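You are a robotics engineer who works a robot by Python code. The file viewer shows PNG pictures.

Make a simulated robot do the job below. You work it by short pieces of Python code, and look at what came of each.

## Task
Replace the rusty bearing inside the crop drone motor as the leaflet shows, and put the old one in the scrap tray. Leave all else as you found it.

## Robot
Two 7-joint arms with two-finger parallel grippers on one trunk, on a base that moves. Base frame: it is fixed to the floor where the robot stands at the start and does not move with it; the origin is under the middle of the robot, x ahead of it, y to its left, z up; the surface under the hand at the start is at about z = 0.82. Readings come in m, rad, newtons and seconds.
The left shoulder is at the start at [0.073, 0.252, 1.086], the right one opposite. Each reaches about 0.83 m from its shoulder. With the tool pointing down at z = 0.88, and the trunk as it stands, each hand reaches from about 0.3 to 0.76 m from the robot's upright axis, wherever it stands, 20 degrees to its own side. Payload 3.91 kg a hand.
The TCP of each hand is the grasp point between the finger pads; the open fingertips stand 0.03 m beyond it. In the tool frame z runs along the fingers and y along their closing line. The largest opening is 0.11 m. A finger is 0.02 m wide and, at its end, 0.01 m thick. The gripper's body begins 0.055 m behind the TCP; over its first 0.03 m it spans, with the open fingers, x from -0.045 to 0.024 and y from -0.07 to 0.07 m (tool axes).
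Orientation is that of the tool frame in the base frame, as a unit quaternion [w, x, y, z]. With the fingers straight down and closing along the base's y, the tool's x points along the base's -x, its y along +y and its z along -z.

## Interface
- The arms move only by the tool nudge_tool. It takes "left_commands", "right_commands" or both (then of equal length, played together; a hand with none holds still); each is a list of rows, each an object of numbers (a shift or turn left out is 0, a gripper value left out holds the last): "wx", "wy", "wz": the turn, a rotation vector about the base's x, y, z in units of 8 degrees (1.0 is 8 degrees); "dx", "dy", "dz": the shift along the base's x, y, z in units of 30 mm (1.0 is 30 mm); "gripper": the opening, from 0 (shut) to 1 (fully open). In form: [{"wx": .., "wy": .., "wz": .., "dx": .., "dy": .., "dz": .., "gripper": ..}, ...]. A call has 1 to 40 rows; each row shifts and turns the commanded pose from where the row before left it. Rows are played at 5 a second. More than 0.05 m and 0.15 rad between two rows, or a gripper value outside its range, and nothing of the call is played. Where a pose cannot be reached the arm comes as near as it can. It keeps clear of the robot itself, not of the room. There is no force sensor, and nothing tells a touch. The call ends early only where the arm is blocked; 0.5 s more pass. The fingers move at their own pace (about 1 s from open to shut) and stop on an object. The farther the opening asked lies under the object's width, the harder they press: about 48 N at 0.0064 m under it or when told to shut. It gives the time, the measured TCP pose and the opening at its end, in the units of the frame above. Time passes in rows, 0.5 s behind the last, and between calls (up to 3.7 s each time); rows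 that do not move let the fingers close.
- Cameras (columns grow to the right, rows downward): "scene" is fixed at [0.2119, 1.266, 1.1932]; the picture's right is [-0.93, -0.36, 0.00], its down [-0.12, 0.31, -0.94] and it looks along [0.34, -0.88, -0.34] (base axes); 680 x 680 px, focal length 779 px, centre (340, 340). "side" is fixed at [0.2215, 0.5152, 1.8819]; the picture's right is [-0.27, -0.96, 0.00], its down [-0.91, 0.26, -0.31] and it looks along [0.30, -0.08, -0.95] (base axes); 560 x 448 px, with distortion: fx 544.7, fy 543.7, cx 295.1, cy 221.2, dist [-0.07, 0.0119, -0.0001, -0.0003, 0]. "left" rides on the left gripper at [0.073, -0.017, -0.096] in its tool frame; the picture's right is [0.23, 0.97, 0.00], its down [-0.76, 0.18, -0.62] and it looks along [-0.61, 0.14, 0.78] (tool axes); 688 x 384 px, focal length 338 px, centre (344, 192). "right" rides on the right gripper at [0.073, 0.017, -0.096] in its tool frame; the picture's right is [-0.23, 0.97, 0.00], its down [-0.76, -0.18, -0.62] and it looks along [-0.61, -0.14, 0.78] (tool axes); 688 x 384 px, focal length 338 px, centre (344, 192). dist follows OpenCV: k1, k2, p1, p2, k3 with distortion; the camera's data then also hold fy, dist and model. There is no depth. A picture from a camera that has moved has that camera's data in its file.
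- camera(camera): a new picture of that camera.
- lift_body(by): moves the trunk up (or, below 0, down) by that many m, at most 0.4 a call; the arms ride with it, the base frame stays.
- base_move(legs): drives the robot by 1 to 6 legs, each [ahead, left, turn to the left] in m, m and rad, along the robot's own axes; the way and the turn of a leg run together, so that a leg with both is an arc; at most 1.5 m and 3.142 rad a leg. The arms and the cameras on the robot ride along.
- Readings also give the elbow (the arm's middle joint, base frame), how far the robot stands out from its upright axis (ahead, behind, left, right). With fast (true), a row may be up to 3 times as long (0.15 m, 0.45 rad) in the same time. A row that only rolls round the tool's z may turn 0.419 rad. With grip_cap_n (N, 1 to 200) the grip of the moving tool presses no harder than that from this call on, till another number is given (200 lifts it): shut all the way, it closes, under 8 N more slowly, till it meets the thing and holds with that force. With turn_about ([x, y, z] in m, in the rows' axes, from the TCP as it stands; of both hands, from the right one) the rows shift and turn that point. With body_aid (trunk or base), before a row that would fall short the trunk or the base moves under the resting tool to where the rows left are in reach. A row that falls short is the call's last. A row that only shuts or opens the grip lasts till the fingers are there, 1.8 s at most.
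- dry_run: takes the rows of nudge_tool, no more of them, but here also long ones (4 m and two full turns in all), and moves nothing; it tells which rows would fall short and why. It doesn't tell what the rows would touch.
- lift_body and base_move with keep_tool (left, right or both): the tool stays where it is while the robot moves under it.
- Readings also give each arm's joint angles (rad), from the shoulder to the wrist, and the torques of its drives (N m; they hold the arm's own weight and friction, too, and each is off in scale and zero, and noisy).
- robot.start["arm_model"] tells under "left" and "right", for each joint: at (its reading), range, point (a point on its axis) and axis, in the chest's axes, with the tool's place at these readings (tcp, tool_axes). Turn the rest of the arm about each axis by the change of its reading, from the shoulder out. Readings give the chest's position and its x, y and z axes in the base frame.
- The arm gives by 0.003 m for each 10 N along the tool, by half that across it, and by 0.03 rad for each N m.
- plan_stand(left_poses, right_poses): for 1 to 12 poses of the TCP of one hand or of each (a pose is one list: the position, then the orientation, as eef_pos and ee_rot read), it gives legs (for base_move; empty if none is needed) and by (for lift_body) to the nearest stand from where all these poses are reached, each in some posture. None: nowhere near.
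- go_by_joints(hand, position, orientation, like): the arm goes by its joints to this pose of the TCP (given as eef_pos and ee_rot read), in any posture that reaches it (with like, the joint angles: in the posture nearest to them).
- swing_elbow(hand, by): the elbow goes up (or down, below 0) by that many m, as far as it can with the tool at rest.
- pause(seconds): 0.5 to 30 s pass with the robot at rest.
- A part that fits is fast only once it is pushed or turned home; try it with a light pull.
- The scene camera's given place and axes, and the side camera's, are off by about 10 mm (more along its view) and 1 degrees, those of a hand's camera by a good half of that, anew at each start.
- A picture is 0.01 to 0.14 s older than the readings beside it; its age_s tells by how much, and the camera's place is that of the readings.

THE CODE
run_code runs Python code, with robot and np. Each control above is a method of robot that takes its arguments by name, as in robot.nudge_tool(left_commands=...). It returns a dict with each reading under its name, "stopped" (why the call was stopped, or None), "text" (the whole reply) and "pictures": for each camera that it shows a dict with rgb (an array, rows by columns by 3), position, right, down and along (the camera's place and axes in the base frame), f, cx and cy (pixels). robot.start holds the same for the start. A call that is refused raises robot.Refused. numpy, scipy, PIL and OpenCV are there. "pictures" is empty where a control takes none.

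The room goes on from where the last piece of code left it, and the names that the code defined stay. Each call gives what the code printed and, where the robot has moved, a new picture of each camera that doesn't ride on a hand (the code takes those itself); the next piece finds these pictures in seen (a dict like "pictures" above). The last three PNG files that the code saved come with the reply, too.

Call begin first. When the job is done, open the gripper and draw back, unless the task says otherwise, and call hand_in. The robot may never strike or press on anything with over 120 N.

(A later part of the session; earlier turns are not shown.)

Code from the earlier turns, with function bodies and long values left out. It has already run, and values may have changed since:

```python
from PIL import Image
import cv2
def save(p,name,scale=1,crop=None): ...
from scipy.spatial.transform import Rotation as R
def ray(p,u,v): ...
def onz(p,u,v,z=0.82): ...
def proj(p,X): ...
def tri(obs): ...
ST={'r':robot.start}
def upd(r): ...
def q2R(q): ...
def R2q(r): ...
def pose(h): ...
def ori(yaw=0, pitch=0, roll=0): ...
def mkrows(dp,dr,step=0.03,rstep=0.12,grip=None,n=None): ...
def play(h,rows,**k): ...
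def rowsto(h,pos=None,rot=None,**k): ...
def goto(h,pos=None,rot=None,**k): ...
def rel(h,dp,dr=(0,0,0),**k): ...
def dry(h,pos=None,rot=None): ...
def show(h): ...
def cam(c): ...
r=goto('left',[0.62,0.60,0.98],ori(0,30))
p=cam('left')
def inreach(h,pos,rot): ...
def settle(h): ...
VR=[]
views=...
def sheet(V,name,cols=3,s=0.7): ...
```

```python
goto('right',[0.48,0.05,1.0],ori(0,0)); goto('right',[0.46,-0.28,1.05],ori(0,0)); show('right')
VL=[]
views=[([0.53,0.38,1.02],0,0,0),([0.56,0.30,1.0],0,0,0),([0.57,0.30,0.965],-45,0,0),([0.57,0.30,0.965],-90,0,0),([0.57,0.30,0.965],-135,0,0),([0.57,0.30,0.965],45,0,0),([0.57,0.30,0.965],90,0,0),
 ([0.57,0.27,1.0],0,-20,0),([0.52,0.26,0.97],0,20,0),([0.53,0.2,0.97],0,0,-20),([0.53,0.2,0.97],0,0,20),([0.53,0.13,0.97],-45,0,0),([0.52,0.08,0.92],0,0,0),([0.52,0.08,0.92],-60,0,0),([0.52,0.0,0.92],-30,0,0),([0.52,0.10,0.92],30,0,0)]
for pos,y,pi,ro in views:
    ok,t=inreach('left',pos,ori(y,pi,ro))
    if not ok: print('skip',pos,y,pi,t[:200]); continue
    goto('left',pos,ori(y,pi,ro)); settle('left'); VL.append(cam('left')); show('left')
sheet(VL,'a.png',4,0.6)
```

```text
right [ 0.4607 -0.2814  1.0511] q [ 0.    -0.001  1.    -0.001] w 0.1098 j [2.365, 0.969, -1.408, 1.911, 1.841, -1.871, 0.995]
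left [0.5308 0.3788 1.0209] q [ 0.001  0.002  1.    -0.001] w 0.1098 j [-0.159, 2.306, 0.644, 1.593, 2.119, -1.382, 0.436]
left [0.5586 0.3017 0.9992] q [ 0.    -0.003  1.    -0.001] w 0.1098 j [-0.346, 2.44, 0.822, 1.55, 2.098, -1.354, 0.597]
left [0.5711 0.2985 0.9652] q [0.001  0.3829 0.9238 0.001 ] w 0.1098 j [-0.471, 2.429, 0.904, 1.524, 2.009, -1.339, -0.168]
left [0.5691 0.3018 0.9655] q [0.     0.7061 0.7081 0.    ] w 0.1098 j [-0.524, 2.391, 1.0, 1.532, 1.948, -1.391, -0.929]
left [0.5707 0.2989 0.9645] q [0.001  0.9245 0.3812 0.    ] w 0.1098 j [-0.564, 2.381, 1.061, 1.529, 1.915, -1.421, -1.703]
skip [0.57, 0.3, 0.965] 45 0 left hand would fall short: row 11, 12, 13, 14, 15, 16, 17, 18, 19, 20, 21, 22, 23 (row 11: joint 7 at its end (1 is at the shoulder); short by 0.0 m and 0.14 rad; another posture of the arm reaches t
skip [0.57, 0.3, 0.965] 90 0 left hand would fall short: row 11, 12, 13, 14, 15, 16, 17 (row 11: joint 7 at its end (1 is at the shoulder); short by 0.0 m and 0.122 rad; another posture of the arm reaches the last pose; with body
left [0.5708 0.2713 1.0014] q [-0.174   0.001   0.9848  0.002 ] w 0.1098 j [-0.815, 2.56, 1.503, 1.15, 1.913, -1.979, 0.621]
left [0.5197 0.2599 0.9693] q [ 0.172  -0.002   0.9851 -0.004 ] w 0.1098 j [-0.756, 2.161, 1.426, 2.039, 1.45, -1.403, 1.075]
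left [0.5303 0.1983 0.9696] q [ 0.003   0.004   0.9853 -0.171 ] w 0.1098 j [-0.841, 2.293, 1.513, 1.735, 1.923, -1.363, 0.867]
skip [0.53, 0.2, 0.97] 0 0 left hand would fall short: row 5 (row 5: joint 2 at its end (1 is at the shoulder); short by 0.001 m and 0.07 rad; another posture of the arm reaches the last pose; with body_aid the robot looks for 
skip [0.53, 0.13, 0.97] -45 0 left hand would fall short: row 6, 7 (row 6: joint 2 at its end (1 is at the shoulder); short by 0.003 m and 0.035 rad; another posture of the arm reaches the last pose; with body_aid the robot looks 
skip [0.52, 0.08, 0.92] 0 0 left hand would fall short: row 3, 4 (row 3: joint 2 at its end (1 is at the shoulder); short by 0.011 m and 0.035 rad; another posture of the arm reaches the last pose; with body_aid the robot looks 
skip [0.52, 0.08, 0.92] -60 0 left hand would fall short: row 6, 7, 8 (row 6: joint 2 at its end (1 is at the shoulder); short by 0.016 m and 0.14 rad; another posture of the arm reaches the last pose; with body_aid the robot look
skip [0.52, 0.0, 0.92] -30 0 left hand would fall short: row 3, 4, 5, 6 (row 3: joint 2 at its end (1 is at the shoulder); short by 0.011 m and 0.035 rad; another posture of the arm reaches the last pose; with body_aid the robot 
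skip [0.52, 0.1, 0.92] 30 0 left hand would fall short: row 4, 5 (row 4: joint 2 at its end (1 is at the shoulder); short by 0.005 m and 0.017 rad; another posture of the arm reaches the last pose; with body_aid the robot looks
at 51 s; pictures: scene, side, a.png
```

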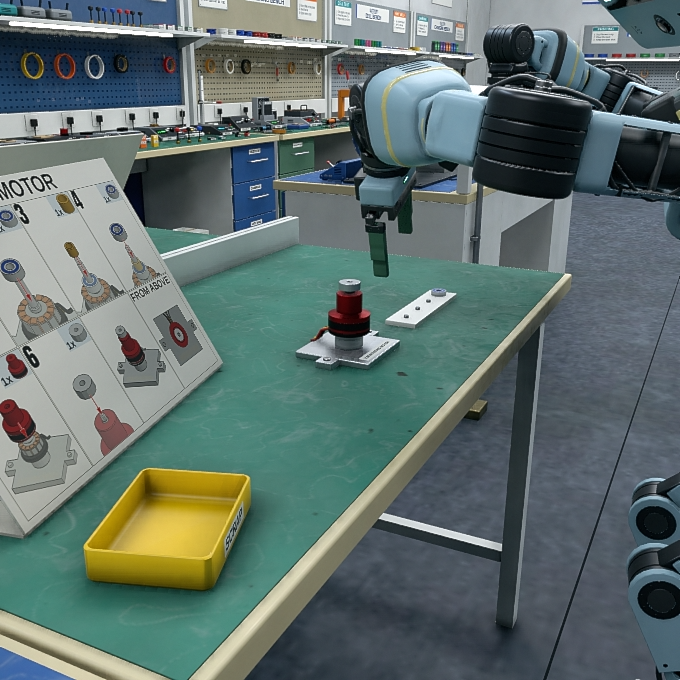

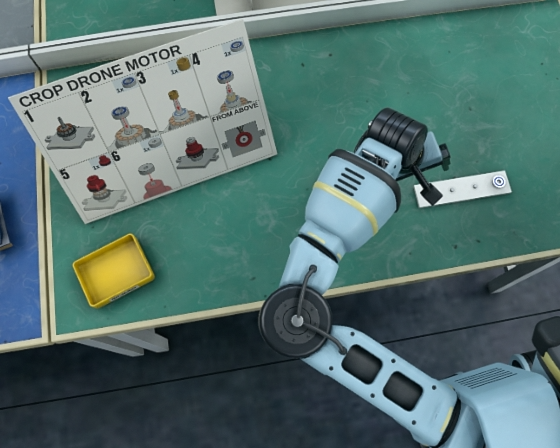

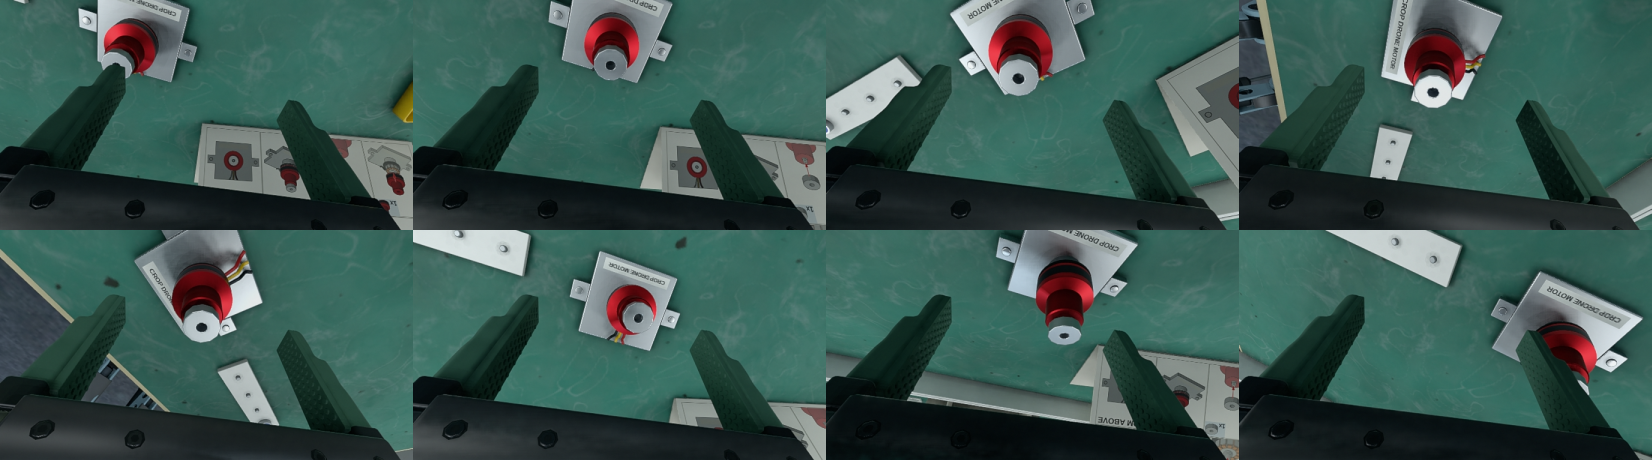

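```python
from scipy.optimize import least_squares
AM=robot.start['arm_model']
def fk(h,q,chest=None,elbow=False):
    m=AM[h]; Rm=np.eye(3); t=np.zeros(3); el=None
    for i in range(7):
        a=np.array(m['axis'][i]);a/=np.linalg.norm(a);p=np.array(m['point'][i])
        if i==3: el=Rm@p+t
        Ri=R.from_rotvec(a*(q[i]-m['at'][i])).as_matrix()
        t=t+Rm@(p-Ri@p); Rm=Rm@Ri
    P_=Rm@np.array(m['tcp'])+t; Rt=Rm@np.array(m['tool_axes']).T
    r=chest or ST['r']; C=np.array(r['chest axes']).T; c=np.array(r['chest position'])
    if elbow: return C@el+c
    return C@P_+c,R.from_matrix(C@Rt)
for h in['left','right']:
    p,r=fk(h,ST['r'][h+'_joint angles']); p2,r2=pose(h); print(p-p2,(r*r2.inv()).as_rotvec(),fk(h,ST['r'][h+'_joint angles'],elbow=True),ST['r'][h+'_elbow'])
def ik(h,pos,rot,q0,w=0.01):
    rg=np.array(AM[h]['range'])
    def f(q):
        p,r=fk(h,q); return np.r_[(p-pos)*10,(r*rot.inv()).as_rotvec()*2,w*(q-q0)]
    s=least_squares(f,np.clip(q0,rg[:,0]+.01,rg[:,1]-.01),bounds=(rg[:,0],rg[:,1]))
    return s.x,np.linalg.norm(s.fun[:6])
rng=np.random.default_rng(0); rg=np.array(AM['left']['range'])
for i in range(14):
    q,e=ik('left',np.array([0.572,0.3,0.95]),ori(0),rng.uniform(rg[:,0],rg[:,1]))
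    if e<0.01: print(q.round(2),fk('left',q,elbow=True))
print(robot.plan_stand(left_poses=[[0.572,0.3,0.88]+R2q(ori(0)),[0.526,-0.03,0.85]+R2q(ori(0)),[0.55,0.79,0.87]+R2q(ori(0))])['text'])
```

```text
[0.0003 0.0006 0.0014] [-0.0009  0.0002  0.0037] [0.313  0.4818 1.1266] [0.314, 0.4827, 1.1256]
[ 0.0012 -0.0004  0.002 ] [ 0.0003 -0.0006 -0.0004] [ 0.2772 -0.5096  1.1483] [0.2782, -0.509, 1.148]
[ 2.82 -0.34  2.57  1.53 -2.39 -1.06 -0.61] [0.3327 0.1568 1.2724]
[ 2.77 -0.4   2.46  1.53 -2.28 -1.12 -0.68] [0.3362 0.1392 1.2575]
[-0.64  2.36  1.15  1.53 -1.29  1.45 -2.47] [0.3144 0.4679 1.1693]
[ 1.88  0.76 -1.04  1.53 -1.76  1.93 -2.45] [0.3299 0.4628 1.0386]
[ 2.34  0.82 -1.74  1.53 -1.42  1.57 -2.44] [0.3177 0.4752 1.1343]
[ 1.8   0.72 -0.9   1.53  1.29 -2.01  0.67] [0.3334 0.4529 1.0177]
[-0.33  2.56  0.6   1.53  2.22 -1.15  0.52] [0.3098 0.4214 1.2488]
[ 2.3   0.82 -1.69  1.53 -1.44  1.6  -2.44] [0.3185 0.476  1.1268]
[ 1.8   0.72 -0.9   1.53  1.29 -2.01  0.67] [0.3334 0.4529 1.0177]
legs: [[0.15, 0.15, 0.0]]
by: 0.0
at 51 s; pictures: scene, side
```

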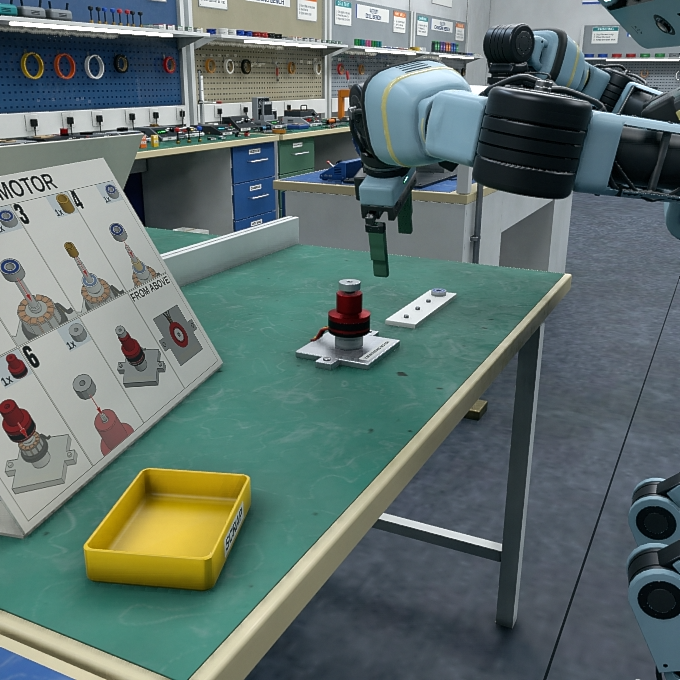

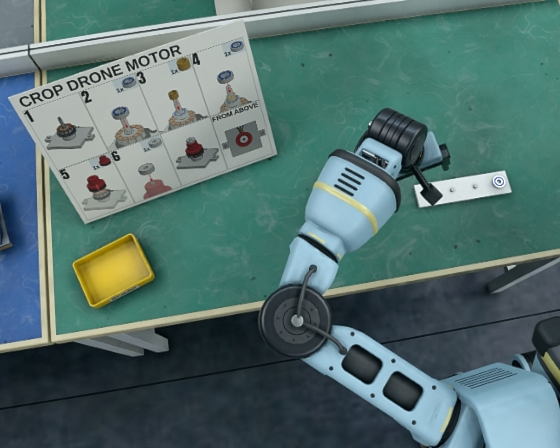

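```python
goto('left',[0.50,0.25,1.06],ori(0)); goto('left',[0.38,0.52,1.10],ori(0)); show('left')
q,e=ik('left',np.array([0.42,0.45,1.10]),ori(0),np.array([2.3,1.1,-1.6,1.9,1.7,-1.7,0.8])); print(q,e,fk('left',q,elbow=True))
r=upd(robot.go_by_joints(hand='left',position=[0.42,0.45,1.10],orientation=R2q(ori(0)),like=[float(x) for x in q])); print(r['text'])
```

```text
left [0.3804 0.5195 1.0973] q [-0.001 -0.002  1.    -0.002] w 0.1098 j [0.274, 1.712, 0.754, 1.761, 1.826, -2.021, 0.325]
[ 2.7204  1.308  -1.6773  1.794   1.8501 -2.0071  0.5397] 9.375009172542777e-05 [0.1693 0.5665 1.1526]
time: 60.3
left_eef_pos: [0.4198, 0.4486, 1.1003]
left_ee_rot: [0.0, 0.001, 1.0, -0.002]
left_width: 0.1098
left_joint angles: [2.726, 1.306, -1.672, 1.784, 1.854, -2.014, 0.534]
left_joint torques: [9.12, -7.35, 7.22, -0.46, 0.0, 0.04, 0.1]
left_elbow: [0.1689, 0.5644, 1.149]
right_eef_pos: [0.4598, -0.2809, 1.0528]
right_ee_rot: [0.0, 0.0, 1.0, -0.002]
right_width: 0.1098
right_joint angles: [2.417, 0.97, -1.477, 1.911, 1.859, -1.841, 0.988]
right_joint torques: [13.1, -0.96, 7.52, -2.09, 0.32, -0.12, -0.05]
right_elbow: [0.2733, -0.5089, 1.1516]
trunk travel left (down, up): [-0.35, 0.164]
robot x, y, heading: [-0.0001, 0.0022, 0.0]
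stands out: [0.512, 0.306, 0.631, 0.579]
chest position: [0.0565, 0.0003, 1.095]
chest axes: [[0.859, 0.0, -0.5119], [0.0, 1.0, 0.0], [0.5119, 0.0, 0.859]]
at 60 s; pictures: scene, side
```

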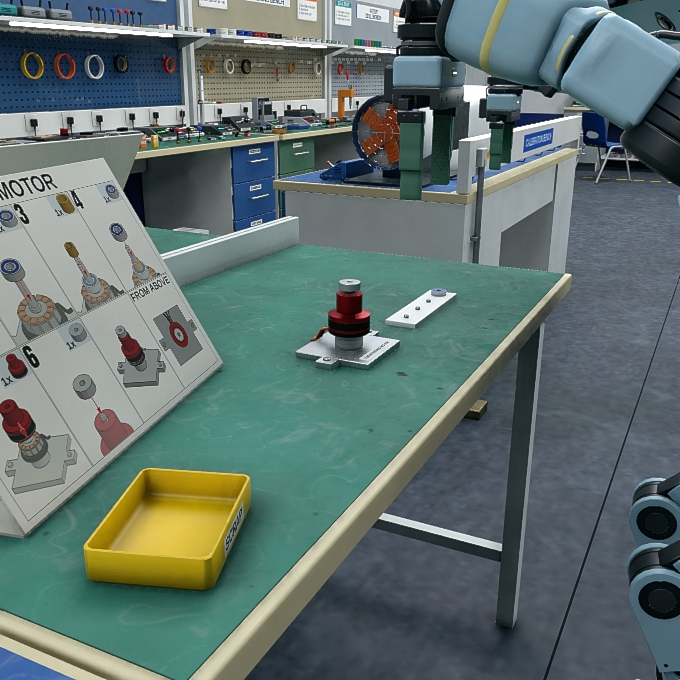

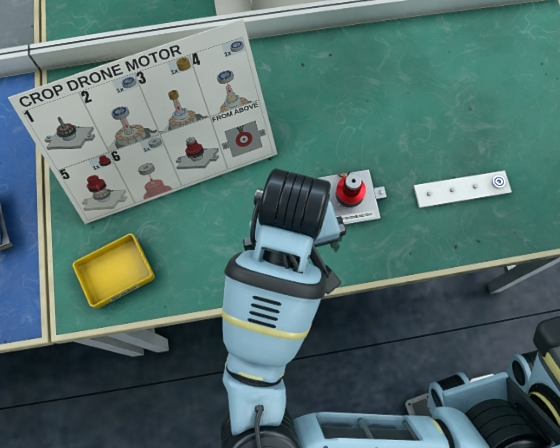

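```python
CMD={'left':[np.array([0.42,0.45,1.10]),ori(0)],'right':[np.array([0.46,-0.28,1.052]),ori(0)]}
LOG=[]
def play(h,rows,**k):
    for i in range(0,len(rows),40):
        ch=rows[i:i+40]
        r=upd(robot.nudge_tool(**{h+'_commands':ch},**k))
        for w in ch:
            CMD[h][0]=CMD[h][0]+0.03*np.array([w.get('dx',0),w.get('dy',0),w.get('dz',0)])
            CMD[h][1]=R.from_rotvec(np.radians(8)*np.array([w.get('wx',0),w.get('wy',0),w.get('wz',0)]))*CMD[h][1]
        LOG.append((h,CMD[h][0].copy(),CMD[h][1],r))
        if r.get('stopped') or 'short' in r['text']:
            print(r['text']); raise RuntimeError('stopped')
    return r
def rowsto(h,pos=None,rot=None,**k):
    p,r=CMD[h]
    dp=np.zeros(3) if pos is None else np.array(pos)-p
    dr=np.zeros(3) if rot is None else (rot*r.inv()).as_rotvec()
    return mkrows(dp,dr,**k)
def err(h):
    p,r=pose(h); return (p-CMD[h][0])*1000,(r*CMD[h][1].inv()).as_rotvec()*1000
def show(h):
    e,w=err(h); print(h,'cmd',CMD[h][0],'err mm',e.round(1),'mrad',w.round(0),'w',ST['r'][h+'_width'],'j',np.round(ST['r'][h+'_joint angles'],2))
def cam(c):
    r=robot.camera(camera=c); p=r['pictures'][c]
    if c in('left','right'):
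        p['tcp'],p['R']=pose(c); p['hand']=c; p['cmd']=(CMD[c][0].copy(),CMD[c][1]); p['rd']=ST['r']
    return p
VL2=[]
views=[([0.53,0.38,1.02],0,0,0),([0.56,0.30,1.0],0,0,0),([0.572,0.30,0.965],-45,0,0),([0.572,0.30,0.965],-90,0,0),([0.572,0.30,0.965],-135,0,0),([0.572,0.30,0.965],0,0,0),([0.572,0.30,0.965],45,0,0),([0.572,0.30,0.965],90,0,0),([0.572,0.30,0.965],0,0,0),
 ([0.57,0.27,1.0],0,-20,0),([0.52,0.26,0.97],0,20,0),([0.53,0.2,0.97],0,0,-20),([0.53,0.2,0.97],0,0,20),([0.53,0.13,0.97],-45,0,0),([0.52,0.08,0.92],0,0,0),([0.52,0.08,0.92],-60,0,0),([0.52,0.0,0.92],-30,0,0),([0.526,-0.03,0.89],0,0,0),([0.52,0.10,0.92],30,0,0)]
for pos,y,pi,ro in views:
    ok,t=inreach('left',pos,ori(y,pi,ro))
    if not ok: print('skip',pos,y,pi,t[:200]); continue
    goto('left',pos,ori(y,pi,ro)); e0=err('left')[0]; settle('left'); VL2.append(cam('left')); print(e0.round(1),end=' ');show('left')
sheet(VL2,'a.png',4,0.6)
```

```text
[-0.3  0.5 -0.8] left cmd [0.53 0.38 1.02] err mm [-0.6  0.6 -0.4] mrad [ 2.  0. -2.] w 0.1098 j [ 2.52  1.02 -1.77  1.6   1.79 -1.72  0.57]
[-0.5 -0.  -0.1] left cmd [0.56 0.3  1.  ] err mm [-0.8  0.2  0.3] mrad [ 2.  0. -2.] w 0.1098 j [ 2.45  0.83 -1.77  1.55  1.8  -1.64  0.7 ]
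[-0.8 -0.5 -1. ] left cmd [0.572 0.3   0.965] err mm [-0.9 -0.6 -0.7] mrad [-1.  3.  6.] w 0.1098 j [ 2.38  0.81 -1.76  1.52  1.76 -1.59 -0.09]
[-0.5 -0.7  1.5] left cmd [0.572 0.3   0.965] err mm [-0.4 -0.8  1.3] mrad [1. 1. 1.] w 0.1098 j [ 2.37  0.81 -1.74  1.52  1.75 -1.6  -0.87]
[ 0.2  1.1 -0.6] left cmd [0.572 0.3   0.965] err mm [-0.1  0.1  0.1] mrad [-1.  2.  0.] w 0.1098 j [ 2.32  0.82 -1.68  1.52  1.71 -1.63 -1.66]
[-1.7 -0.1 -0.2] left cmd [0.572 0.3   0.965] err mm [0.  0.4 0.1] mrad [ 2.  0. -4.] w 0.1098 j [ 2.42  0.81 -1.8   1.52  1.78 -1.57  0.69]
[0.3 0.5 0.4] left cmd [0.572 0.3   0.965] err mm [0.3 0.4 0.4] mrad [ 3. -1.  0.] w 0.1098 j [ 2.44  0.8  -1.83  1.52  1.79 -1.56  1.47]
[0.4 0.7 0.3] left cmd [0.572 0.3   0.965] err mm [-0.2  0.7  1.2] mrad [3. 3. 1.] w 0.1098 j [ 2.46  0.8  -1.88  1.52  1.82 -1.53  2.25]
[-0.5  1.   1.3] left cmd [0.572 0.3   0.965] err mm [-0.3  0.8  1. ] mrad [-0. -2.  0.] w 0.1098 j [ 2.4   0.81 -1.78  1.52  1.77 -1.57  0.69]
[ 0.1 -0.8 -1.2] left cmd [0.57 0.27 1.  ] err mm [ 0.5 -0.3 -1.2] mrad [0. 1. 2.] w 0.1098 j [ 2.38  0.57 -1.76  1.15  1.99 -1.92  0.6 ]
[ 0.2 -0.4 -0.1] left cmd [0.52 0.26 0.97] err mm [ 0.3 -0.3 -0.3] mrad [ 2. -1.  0.] w 0.1098 j [ 2.46  0.97 -1.79  2.04  1.47 -1.38  1.08]
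[ 1.  -0.9  0.1] left cmd [0.53 0.2  0.97] err mm [ 1.  -0.8 -0.3] mrad [-5. -0. -2.] w 0.1098 j [ 2.37  0.84 -1.7   1.73  1.97 -1.33  0.85]
[0.9 0.6 0.7] left cmd [0.53 0.2  0.97] err mm [0.8 0.1 0.6] mrad [ 1. -6. -1.] w 0.1098 j [ 2.52  0.51 -1.91  1.67  1.74 -1.72  1.08]
[ 1.1 -1.8 -1.2] left cmd [0.53 0.13 0.97] err mm [ 1.  -1.7 -1.3] mrad [ 0. -4. -3.] w 0.1098 j [ 2.36  0.52 -1.71  1.65  1.79 -1.54  0.32]
[ 0.6 -1.3  0.1] left cmd [0.52 0.08 0.92] err mm [ 0.5 -1.1  0.4] mrad [ 4.  2. -2.] w 0.1098 j [ 2.33  0.39 -1.8   1.64  1.77 -1.42  1.21]
[-2.4 -0.8  0.7] left cmd [0.52 0.08 0.92] err mm [-2.3 -0.8  0.6] mrad [-3.  2. -0.] w 0.1098 j [ 2.3   0.4  -1.76  1.65  1.74 -1.45  0.17]
[ 0.6 -2.6 -0. ] left cmd [ 0.52 -0.    0.92] err mm [ 0.7 -2.4 -0.1] mrad [ 1.  2. -2.] w 0.1098 j [ 2.3   0.18 -1.76  1.48  1.78 -1.44  0.74]
[-0.2 -1.4 -0.4] left cmd [ 0.526 -0.03   0.89 ] err mm [-0.3 -1.5 -0.5] mrad [ 2. -0. -2.] w 0.1098 j [ 2.28  0.07 -1.82  1.37  1.79 -1.38  1.25]
[-1.2 -0.5  1.2] left cmd [0.52 0.1  0.92] err mm [ 0.1 -0.7  1.8] mrad [-2. -1.  0.] w 0.1098 j [ 2.4   0.44 -1.87  1.68  1.82 -1.38  1.7 ]
at 105 s; pictures: scene, side, a.png
```

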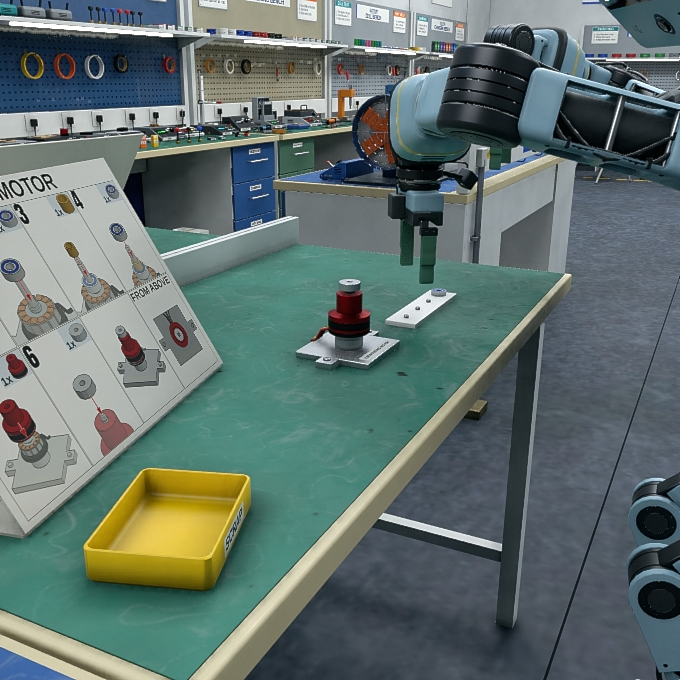

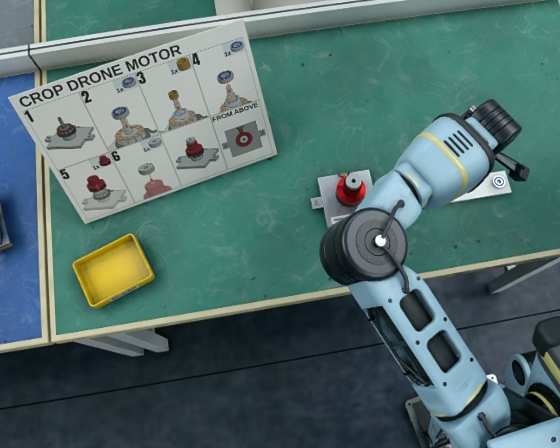

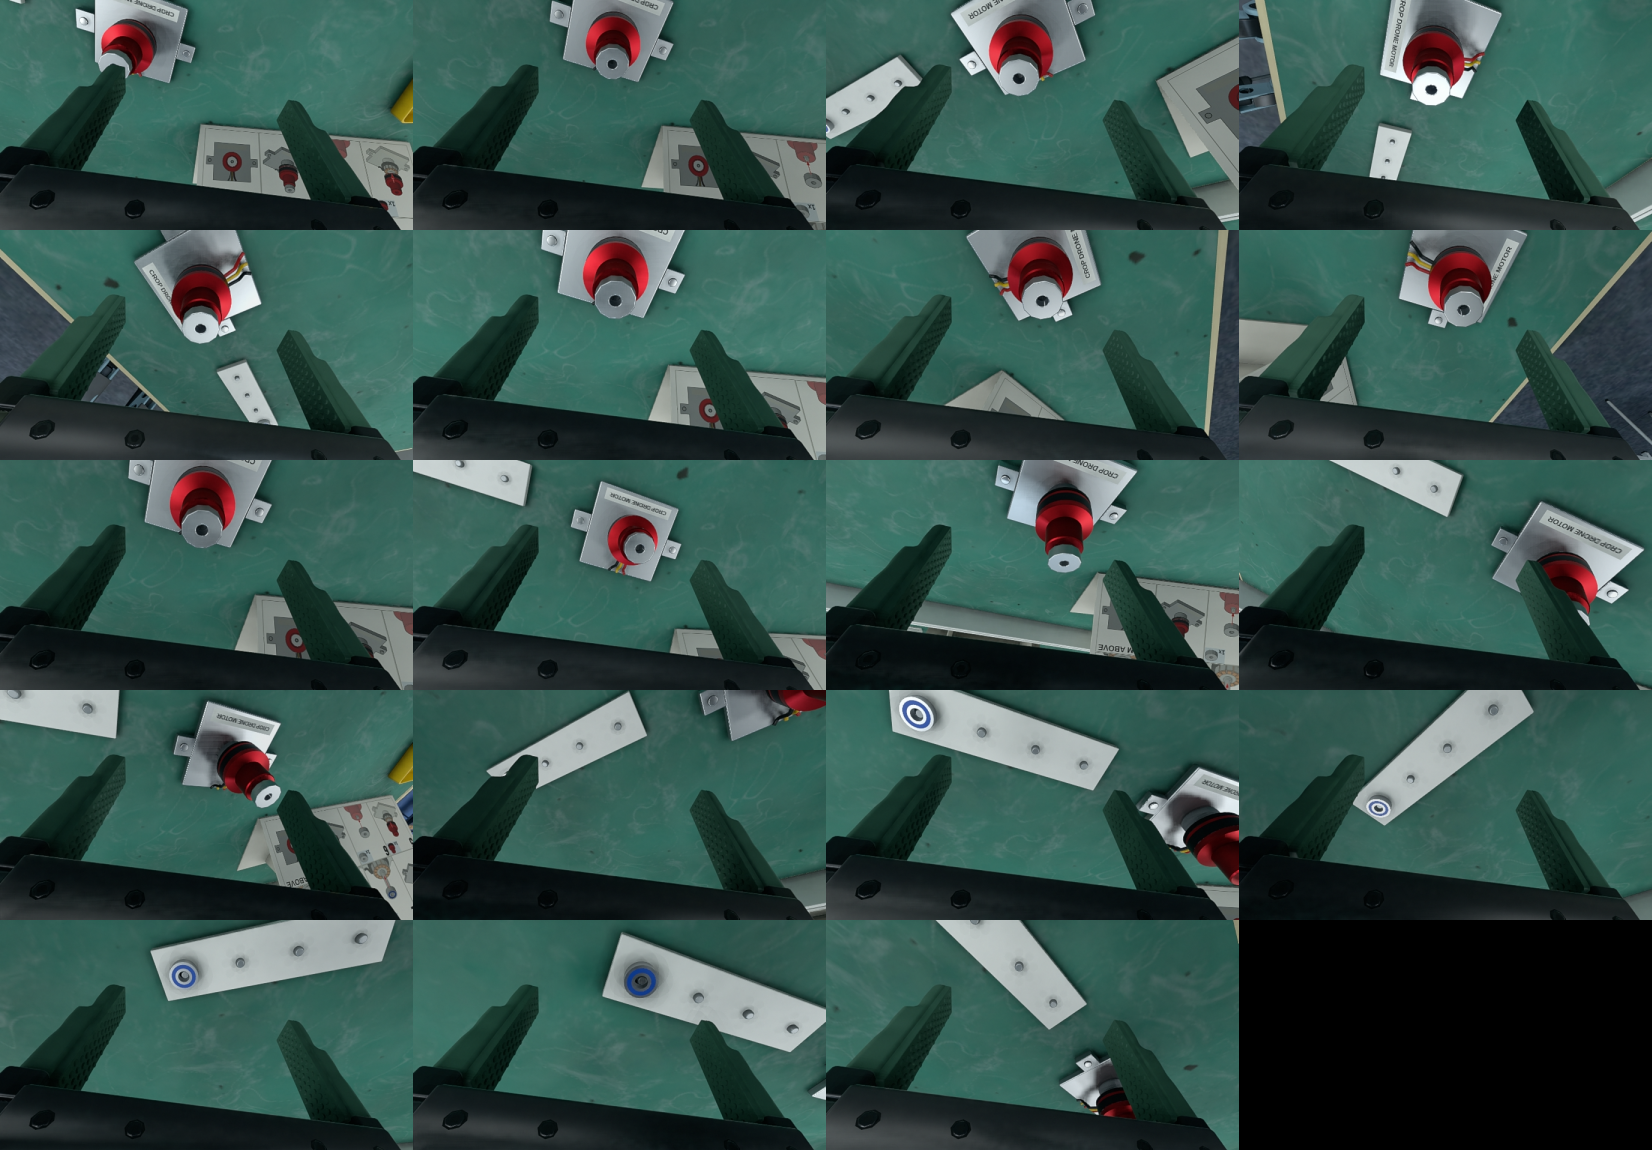

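```python
import pickle
from scipy.sparse import lil_matrix
# nominal extrinsics
def camR(p): return np.array([p['right'],p['down'],p['along']]).T
NOM={}
for h,V in(('left',VL2),('right',VR)):
    ts=[p['R'].inv().apply(p['position']-p['tcp']) for p in V]; Rs=R.from_matrix([p['R'].inv().as_matrix()@camR(p) for p in V])
    NOM[h]=(np.mean(ts,0),Rs.mean()); print(h,np.mean(ts,0),np.std(ts,0),(Rs*Rs.mean().inv()).as_rotvec().std(0))
def polymask(polys):
    m=np.ones((384,688),np.uint8)
    for pl in polys: cv2.fillPoly(m,[np.array(pl,np.int32)],0)
    return cv2.erode(m,np.ones((9,9),np.uint8))
GM={'left':polymask([np.array([(0,365),(50,362),(190,212),(222,210),(270,160),(318,162),(316,235),(210,425),(690,480),(730,245),(750,250),(830,330),(930,490),(1032,520),(1032,576),(0,576)])/1.5,np.array([(690,300),(720,247),(930,490),(780,500)])/1.5]),
    'right':polymask([np.array([(0,530),(95,470),(200,315),(232,300),(270,240),(303,237),(332,290),(255,470),(808,395),(703,220),(703,148),(750,143),(790,192),(825,195),(950,345),(1000,350),(1032,380),(1032,576),(0,576)])/1.5])}
GM['left']=polymask([np.array([(0,365),(50,362),(190,212),(222,210),(270,160),(318,162),(316,235),(210,422),(775,492),(690,300),(720,247),(750,250),(830,330),(930,490),(1032,520),(1032,576),(0,576)])/1.5])
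def mk(p,pos,Rm,f=338.3):
    q=dict(p); q['position']=pos; q['right'],q['down'],q['along']=Rm[:,0],Rm[:,1],Rm[:,2]; q['f']=f; return q
def projN(p,X):
    d=(X-p['position'])@camR(p); return np.stack([p['cx']+p['f']*d[...,0]/d[...,2],p['cy']+p['f']*d[...,1]/d[...,2]],-1),d[...,2]
RES=0.0006; X0,X1,Y0,Y1=0.44,0.90,-0.2,0.62
gx,gy=np.meshgrid(np.arange(X0,X1,RES),np.arange(Y0,Y1,RES),indexing='ij')
def ortho(p,z):
    uv,dep=projN(p,np.stack([gx,gy,np.full_like(gx,z)],-1)); uv=uv.astype(np.float32); uv[dep<0.02]=-10
    im=p['rgb'].astype(np.float32); r_,g_,b_=[cv2.GaussianBlur(im[...,i],(0,0),1) for i in range(3)]
    m=((g_-r_)>0.22*g_)&(g_>b_*0.95)&(g_>55)
    m=cv2.morphologyEx(m.astype(np.uint8),cv2.MORPH_CLOSE,np.ones((3,3),np.uint8)); m=cv2.erode(m,np.ones((7,7),np.uint8))*GM[p['hand']]
    g=np.log(im.mean(2)+10)
    o=cv2.remap(g,uv[...,0],uv[...,1],cv2.INTER_CUBIC); mm=cv2.remap(m,uv[...,0],uv[...,1],cv2.INTER_NEAREST).astype(np.float32)
    mm*= (dep<0.45)
    hp=(cv2.GaussianBlur(o,(0,0),1.2)-cv2.GaussianBlur(o*mm,(0,0),6)/np.maximum(cv2.GaussianBlur(mm,(0,0),6),1e-3))*mm
    dist=np.sqrt((gx-p['position'][0])**2+(gy-p['position'][1])**2+(z-p['position'][2])**2)
    return hp.astype(np.float32),mm,dist
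def match(V,z,srch,hw=24,stp=28,thr=0.6):
    O=[ortho(p,z) for p in V]; obs=[];pts=[]
    for i in range(hw+srch,gx.shape[0]-hw-srch,stp):
        for j in range(hw+srch,gx.shape[1]-hw-srch,stp):
            ok=[k for k in range(len(V)) if O[k][1][i-hw:i+hw+1,j-hw:j+hw+1].mean()>0.97]
            if len(ok)<3: continue
            k0=min(ok,key=lambda k:O[k][2][i,j]); T=O[k0][0][i-hw:i+hw+1,j-hw:j+hw+1]
            L=[(k0,0,0)]
            for k in ok:
                if k==k0: continue
                c=cv2.matchTemplate(O[k][0][i-hw-srch:i+hw+srch+1,j-hw-srch:j+hw+srch+1],T,cv2.TM_CCOEFF_NORMED)
                a,b=np.unravel_index(c.argmax(),c.shape)
                if c[a,b]<thr or min(a,b)==0 or max(a,b)==2*srch: continue
                H=np.array([[c[a+1,b]+c[a-1,b]-2*c[a,b],(c[a+1,b+1]+c[a-1,b-1]-c[a+1,b-1]-c[a-1,b+1])/4],[0,c[a,b+1]+c[a,b-1]-2*c[a,b]]]);H[1,0]=H[0,1]
                if np.linalg.eigvalsh(H).max()>-0.015: continue
                d=-np.linalg.solve(H,[(c[a+1,b]-c[a-1,b])/2,(c[a,b+1]-c[a,b-1])/2])
                L.append((k,a-srch+d[0],b-srch+d[1]))
            if len(L)<3: continue
            for k,a,b in L: obs.append((k,len(pts),*projN(V[k],np.array([gx[i,j]+a*RES,gy[i,j]+b*RES,z]))[0]))
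            pts.append([gx[i,j],gy[i,j]])
    return np.array(obs),np.array(pts),O
ALL=VL2+VL+VR
obs,pts,O=match(ALL,0.812,22)
print(len(obs),len(pts),np.bincount(obs[:,0].astype(int)))
Image.fromarray(np.clip(128+np.vstack([O[5][0],O[14][0]])*1200,0,255).astype(np.uint8)).save('a.png')
```

```text
left [ 0.0723 -0.017  -0.0949] [0.0009 0.0009 0.0008] [0.0015 0.0011 0.0012]
right [ 0.0725  0.0158 -0.0956] [0.0006 0.001  0.0011] [0.0013 0.0012 0.0013]
5008 615 [193 258 126  70  23 222 146 123 220 187 181 224 163 163 130  97 171  80
  98 200 250  96  71  23 191 165 223 155  43 131 143  55  69 166 152]
at 105 s; pictures: a.png
```

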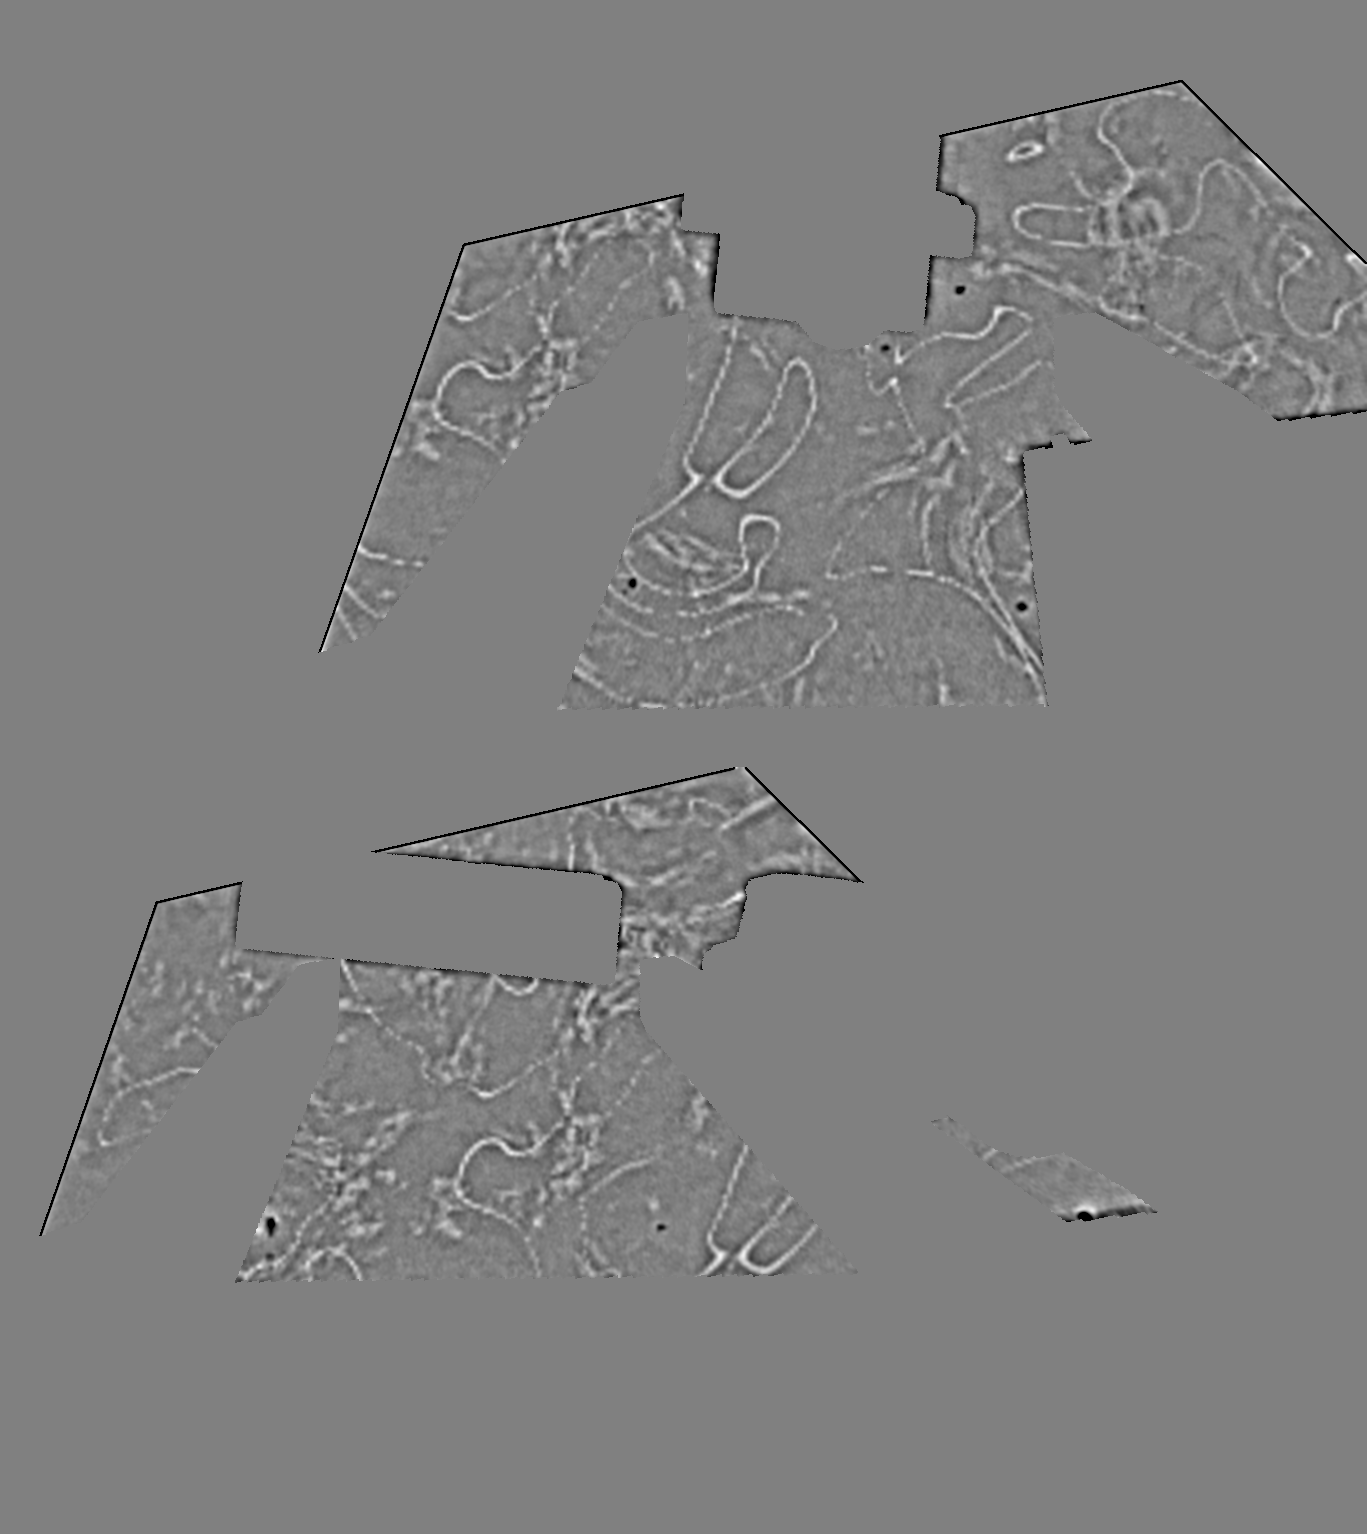

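```python
for h in GM:
    GM[h][:4]=0;GM[h][-4:]=0;GM[h][:,:4]=0;GM[h][:,-4:]=0
def BA(V,obs,pts,x0=None,sp=0.001,sr=0.002,fs=0.5):
    nV=len(V);nP=len(pts); k=obs[:,0].astype(int); j=obs[:,1].astype(int); uv=obs[:,2:]
    hi=np.array([0 if p['hand']=='left' else 1 for p in V])
    C0=np.array([p['position'] for p in V]); R0=R.from_matrix([camR(p) for p in V])
    def unpack(x):
        g=x[:15]; dv=x[15:15+6*nV].reshape(nV,6); pp=x[15+6*nV:].reshape(nP,2)
        ex=g[:12].reshape(2,6)[hi]
        C=C0+R0.apply(ex[:,:3])+dv[:,:3]; Rm=(R.from_rotvec(dv[:,3:])*R0*R.from_rotvec(ex[:,3:])).as_matrix()
        return C,Rm,338.3*(1+g[13:15])[hi],0.812+g[12],dv,pp
    def f(x):
        C,Rm,F,z,dv,pp=unpack(x)
        d=np.einsum('ni,nij->nj',np.c_[pp[j],np.full(len(j),z)]-C[k],Rm[k])
        e=(d[:,:2]/d[:,2:]*F[k,None]+[344,192]-uv)/0.3
        e=e/np.sqrt(np.sqrt(1+(e**2).sum(1,keepdims=True)/(fs/0.3)**2))**1.6
        return np.r_[e.ravel(),(dv/np.array([sp]*3+[sr]*3)).ravel()]
    n=15+6*nV+2*nP
    S=lil_matrix((2*len(k)+6*nV,n),dtype=int)
    for i in range(len(k)):
        S[2*i:2*i+2,:15]=1; S[2*i:2*i+2,15+6*k[i]:21+6*k[i]]=1; S[2*i:2*i+2,15+6*nV+2*j[i]:17+6*nV+2*j[i]]=1
    for i in range(6*nV): S[2*len(k)+i,15+i]=1
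    from scipy.optimize._numdiff import approx_derivative,group_columns
    from scipy.sparse.linalg import spsolve
    import scipy.sparse as sp_
    S=S.tocsr(); grp=group_columns(S)
    x=np.r_[np.zeros(15+6*nV) if x0 is None else x0[:15+6*nV],pts.ravel()]; lam=1e-6
    for it in range(25):
        r0=f(x); J=approx_derivative(f,x,sparsity=(S,grp),abs_step=1e-7,method='2-point'); H=(J.T@J).tocsc(); g=J.T@r0
        while True:
            dx=-spsolve(H+lam*sp_.diags(H.diagonal()+1),g); c1=(f(x+dx)**2).sum()
            if c1<(r0**2).sum() or lam>1e3: break
            lam*=10
        x=x+dx; lam=max(lam/10,1e-9)
        if (r0**2).sum()-c1<1e-4*c1: break
    C,Rm,F,z,dv,pp=unpack(x)
    d=np.einsum('ni,nij->nj',np.c_[pp[j],np.full(len(j),z)]-C[k],Rm[k]); e=np.linalg.norm(d[:,:2]/d[:,2:]*F[k,None]+[344,192]-uv,axis=1)
    print('it',it,'median px',np.median(e),'out',(e>1).mean(),'z',z,'ex',x[:12].reshape(2,6),'f',F[0],F[-1])
    return x,[mk(V[i],C[i],Rm[i],F[i]) for i in range(nV)],z,dv
import time; t0=time.time()
x,VC,ZT,dv=BA(ALL,obs,pts); print(time.time()-t0)
obs,pts,O=match(VC,ZT,5,hw=20,stp=24)
x,VC,ZT,dv=BA(ALL,obs,pts,x); print(time.time()-t0)
print((dv*1000).round(1))
```

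```text
it 21 median px 0.0763494936936942 out 0.009784345047923323 z 0.8191805858587519 ex [[-0.0013 -0.006   0.0027  0.0033  0.0033  0.0064]
 [ 0.0051 -0.0033  0.0038  0.001   0.0024  0.0035]] f 338.78784285172134 338.5262668636579
15.387716054916382
it 19 median px 0.07060588193857822 out 0.004054588607594937 z 0.8194291276589634 ex [[-0.0013 -0.0058  0.0025  0.0032  0.0033  0.0064]
 [ 0.0052 -0.0031  0.0036  0.0009  0.0023  0.0036]] f 338.8328865148793 338.63778267751906
38.93715190887451
[[-0.6  0.   0.8 -0.2 -0.   0.7]
 [ 0.6  0.2  0.   1.5 -0.6  0.3]
 [-0.6 -0.3 -0.2  0.4  0.8 -2.1]
 [ 0.3  0.9 -0.  -1.1 -0.4 -1.7]
 [-0.4  0.3  0.  -0.   0.4  0. ]
 [ 0.5 -0.8  0.5 -1.8  0.   1. ]
 [-0.1 -0.5  0.2  0.9  0.  -0.7]
 [-0.  -0.1 -0.3  0.4  0.2 -1.1]
 [-0.3  0.8  0.5 -0.6  1.2  0.3]
 [ 0.2  0.6  0.1  0.5 -0.6  1.1]
 [ 0.4  0.4  1.4  0.6  0.2 -1. ]
 [-0.9 -1.1  0.8 -2.6  0.4  0. ]
 [-0.4 -0.8 -0.1  0.7 -0.4  1.5]
 [-1.1 -1.  -1.   0.3 -0.3  0.3]
 [-0.4  0.   0.4  0.2  0.8 -0.6]
 [ 0.3 -1.  -1.7 -1.2  0.5  1.4]
 [ 0.2 -0.3 -0.6 -0.7 -0.  -0.2]
 [-0.6  1.7  0.6  0.1  0.5  1.1]
 [ 0.7  0.5 -0.  -0.2 -0.   0.3]
 [ 0.1 -0.1 -1.7 -0.7 -0.3 -0.9]
 [-0.7  0.2  0.2  1.2 -1.3 -1.9]
 [ 0.   1.2  0.3  1.3 -0.  -0.3]
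 [ 0.6  0.  -0.2 -0.5 -0.5  1.2]
 [-0.2 -0.7 -0.7  0.7  0.1  1.4]
 [ 1.1 -0.5 -0.1  1.1  1.1 -1. ]
 [ 0.9  0.5  0.7  1.2  0.4  0.6]
 [-0.8  0.1  0.5 -1.3  0.   0.2]
 [ 0.4 -0.6  1.2 -0.8 -0.9  0. ]
 [-0.4  0.5 -0.1 -1.3  0.4  0.7]
 [-0.5  0.1  0.  -0.1 -0.7 -0.4]
 [ 1.  -1.1  0.3  0.2 -0.9  0.2]
 [ 0.2  1.  -0.6  0.4 -0.9 -0.9]
 [ 0.4  1.  -1.4  0.8  1.3  0.3]
 [ 0.5 -0.8 -0.2  1.4  0.8 -0. ]
 [ 0.6  0.6  0.8 -0.   0.   0.7]]
at 105 s; pictures: none, as the robot has not moved
```

```python
n2=len(VL2)
def handeye(V,poses):
    # unknown: t,R cam in tool; world shift+rot (gauge)
    def f(x):
        o=[]
        Rc=NOM[V[0]['hand']][1]*R.from_rotvec(x[3:6]); W=R.from_rotvec(x[9:12]); c0=np.array([.55,.2,.95])
        for p,(tp,tr) in zip(V,poses):
            Rt=W*R.from_matrix(camR(p))*Rc.inv(); T=W.apply(p['position']-c0)*(1+x[12])+c0+x[6:9]-Rt.apply(x[:3])
            o.append(np.r_[(T-tp)*1000,(Rt*tr.inv()).as_rotvec()*1000/4])
        return np.array(o)
    s=least_squares(lambda x:np.r_[f(x).ravel(),x[6:9]*1000/2,x[9:13]*1000/3],np.r_[NOM[V[0]['hand']][0],np.zeros(10)])
    o=f(s.x); o[:,3:]*=4
    return s.x,o
xa,oa=handeye(VC[:n2],[p['cmd'] for p in VL2]); print('cmd',xa,oa.std(0)); print(oa.round(1))
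xb,ob=handeye(VC[:n2],[(p['tcp'],p['R']) for p in VL2]); print('read',xb,ob.std(0))
xc,oc=handeye(VC[:n2],[fk('left',p['rd']['left_joint angles'],chest=robot.start) for p in VL2]); print('fk',xc,oc.std(0))
xd,od=handeye(VC[-8:],[(p['tcp'],p['R']) for p in VR]); print('right read',xd,od.std(0))
```

```text
cmd [ 0.0749 -0.019  -0.0894  0.002   0.0027  0.007  -0.0003  0.0005  0.0002
 -0.0001 -0.0006 -0.0005 -0.0019] [0.379  0.3258 0.6047 1.698  1.9563 1.5969]
[[ 0.   0.7 -1.3  0.5  1.3 -0.8]
 [-0.   0.6  0.6  0.6  1.4 -0.6]
 [-0.4 -0.2 -0.3  0.7  2.4  4. ]
 [-0.4 -0.2 -0.   1.   0.8  1.4]
 [ 0.2  0.5  0.3  1.3  0.1  0.8]
 [-0.5 -0.  -0.3  0.9  0.5 -2.7]
 [-0.1 -0.3  0.1  1.4 -0.4 -0. ]
 [-0.  -0.2  0.5  0.8  1.1  0.1]
 [-0.4  0.4  0.2 -1.2 -1.1  0. ]
 [ 0.3  0.1 -0.1  0.4  2.2  1.7]
 [ 0.   0.2  0.3  0.2 -0.6  0.8]
 [ 1.  -0.4 -0.1 -5.2  1.1 -0.4]
 [ 0.1 -0.4  0.5 -0.6 -5.2  1.3]
 [ 0.3 -0.3 -1.2  1.7 -4.5 -2.4]
 [ 0.2 -0.1 -0.2  2.4  2.1 -0.7]
 [-0.4  0.  -0.1 -3.  -0.8 -1.6]
 [ 0.5  0.   0.5 -0.6 -0.1 -2.7]
 [ 0.  -0.2 -0.9  0.9  0.7 -0.4]
 [-0.6 -0.3  1.2 -0.5  0.1  0.1]]
read [ 0.0755 -0.0189 -0.09    0.0034  0.0034  0.0062 -0.0007  0.0003  0.0005
  0.0002  0.0003  0.0001  0.0014] [0.5829 0.4058 0.6319 1.0182 0.9977 1.124 ]
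fk [ 0.0752 -0.0194 -0.0891  0.0031  0.006   0.0088  0.0006  0.      0.0041
  0.0043 -0.0034 -0.0001  0.0014] [0.2236 0.2323 4.367  1.9385 3.4206 1.2571]
right read [ 0.0713  0.0211 -0.0914  0.0008  0.0031  0.0033  0.      0.0004  0.0008
  0.0005 -0.0002  0.0007 -0.0003] [0.6834 0.4333 0.5291 1.0856 0.6645 1.1453]
at 105 s; pictures: none, as the robot has not moved
```

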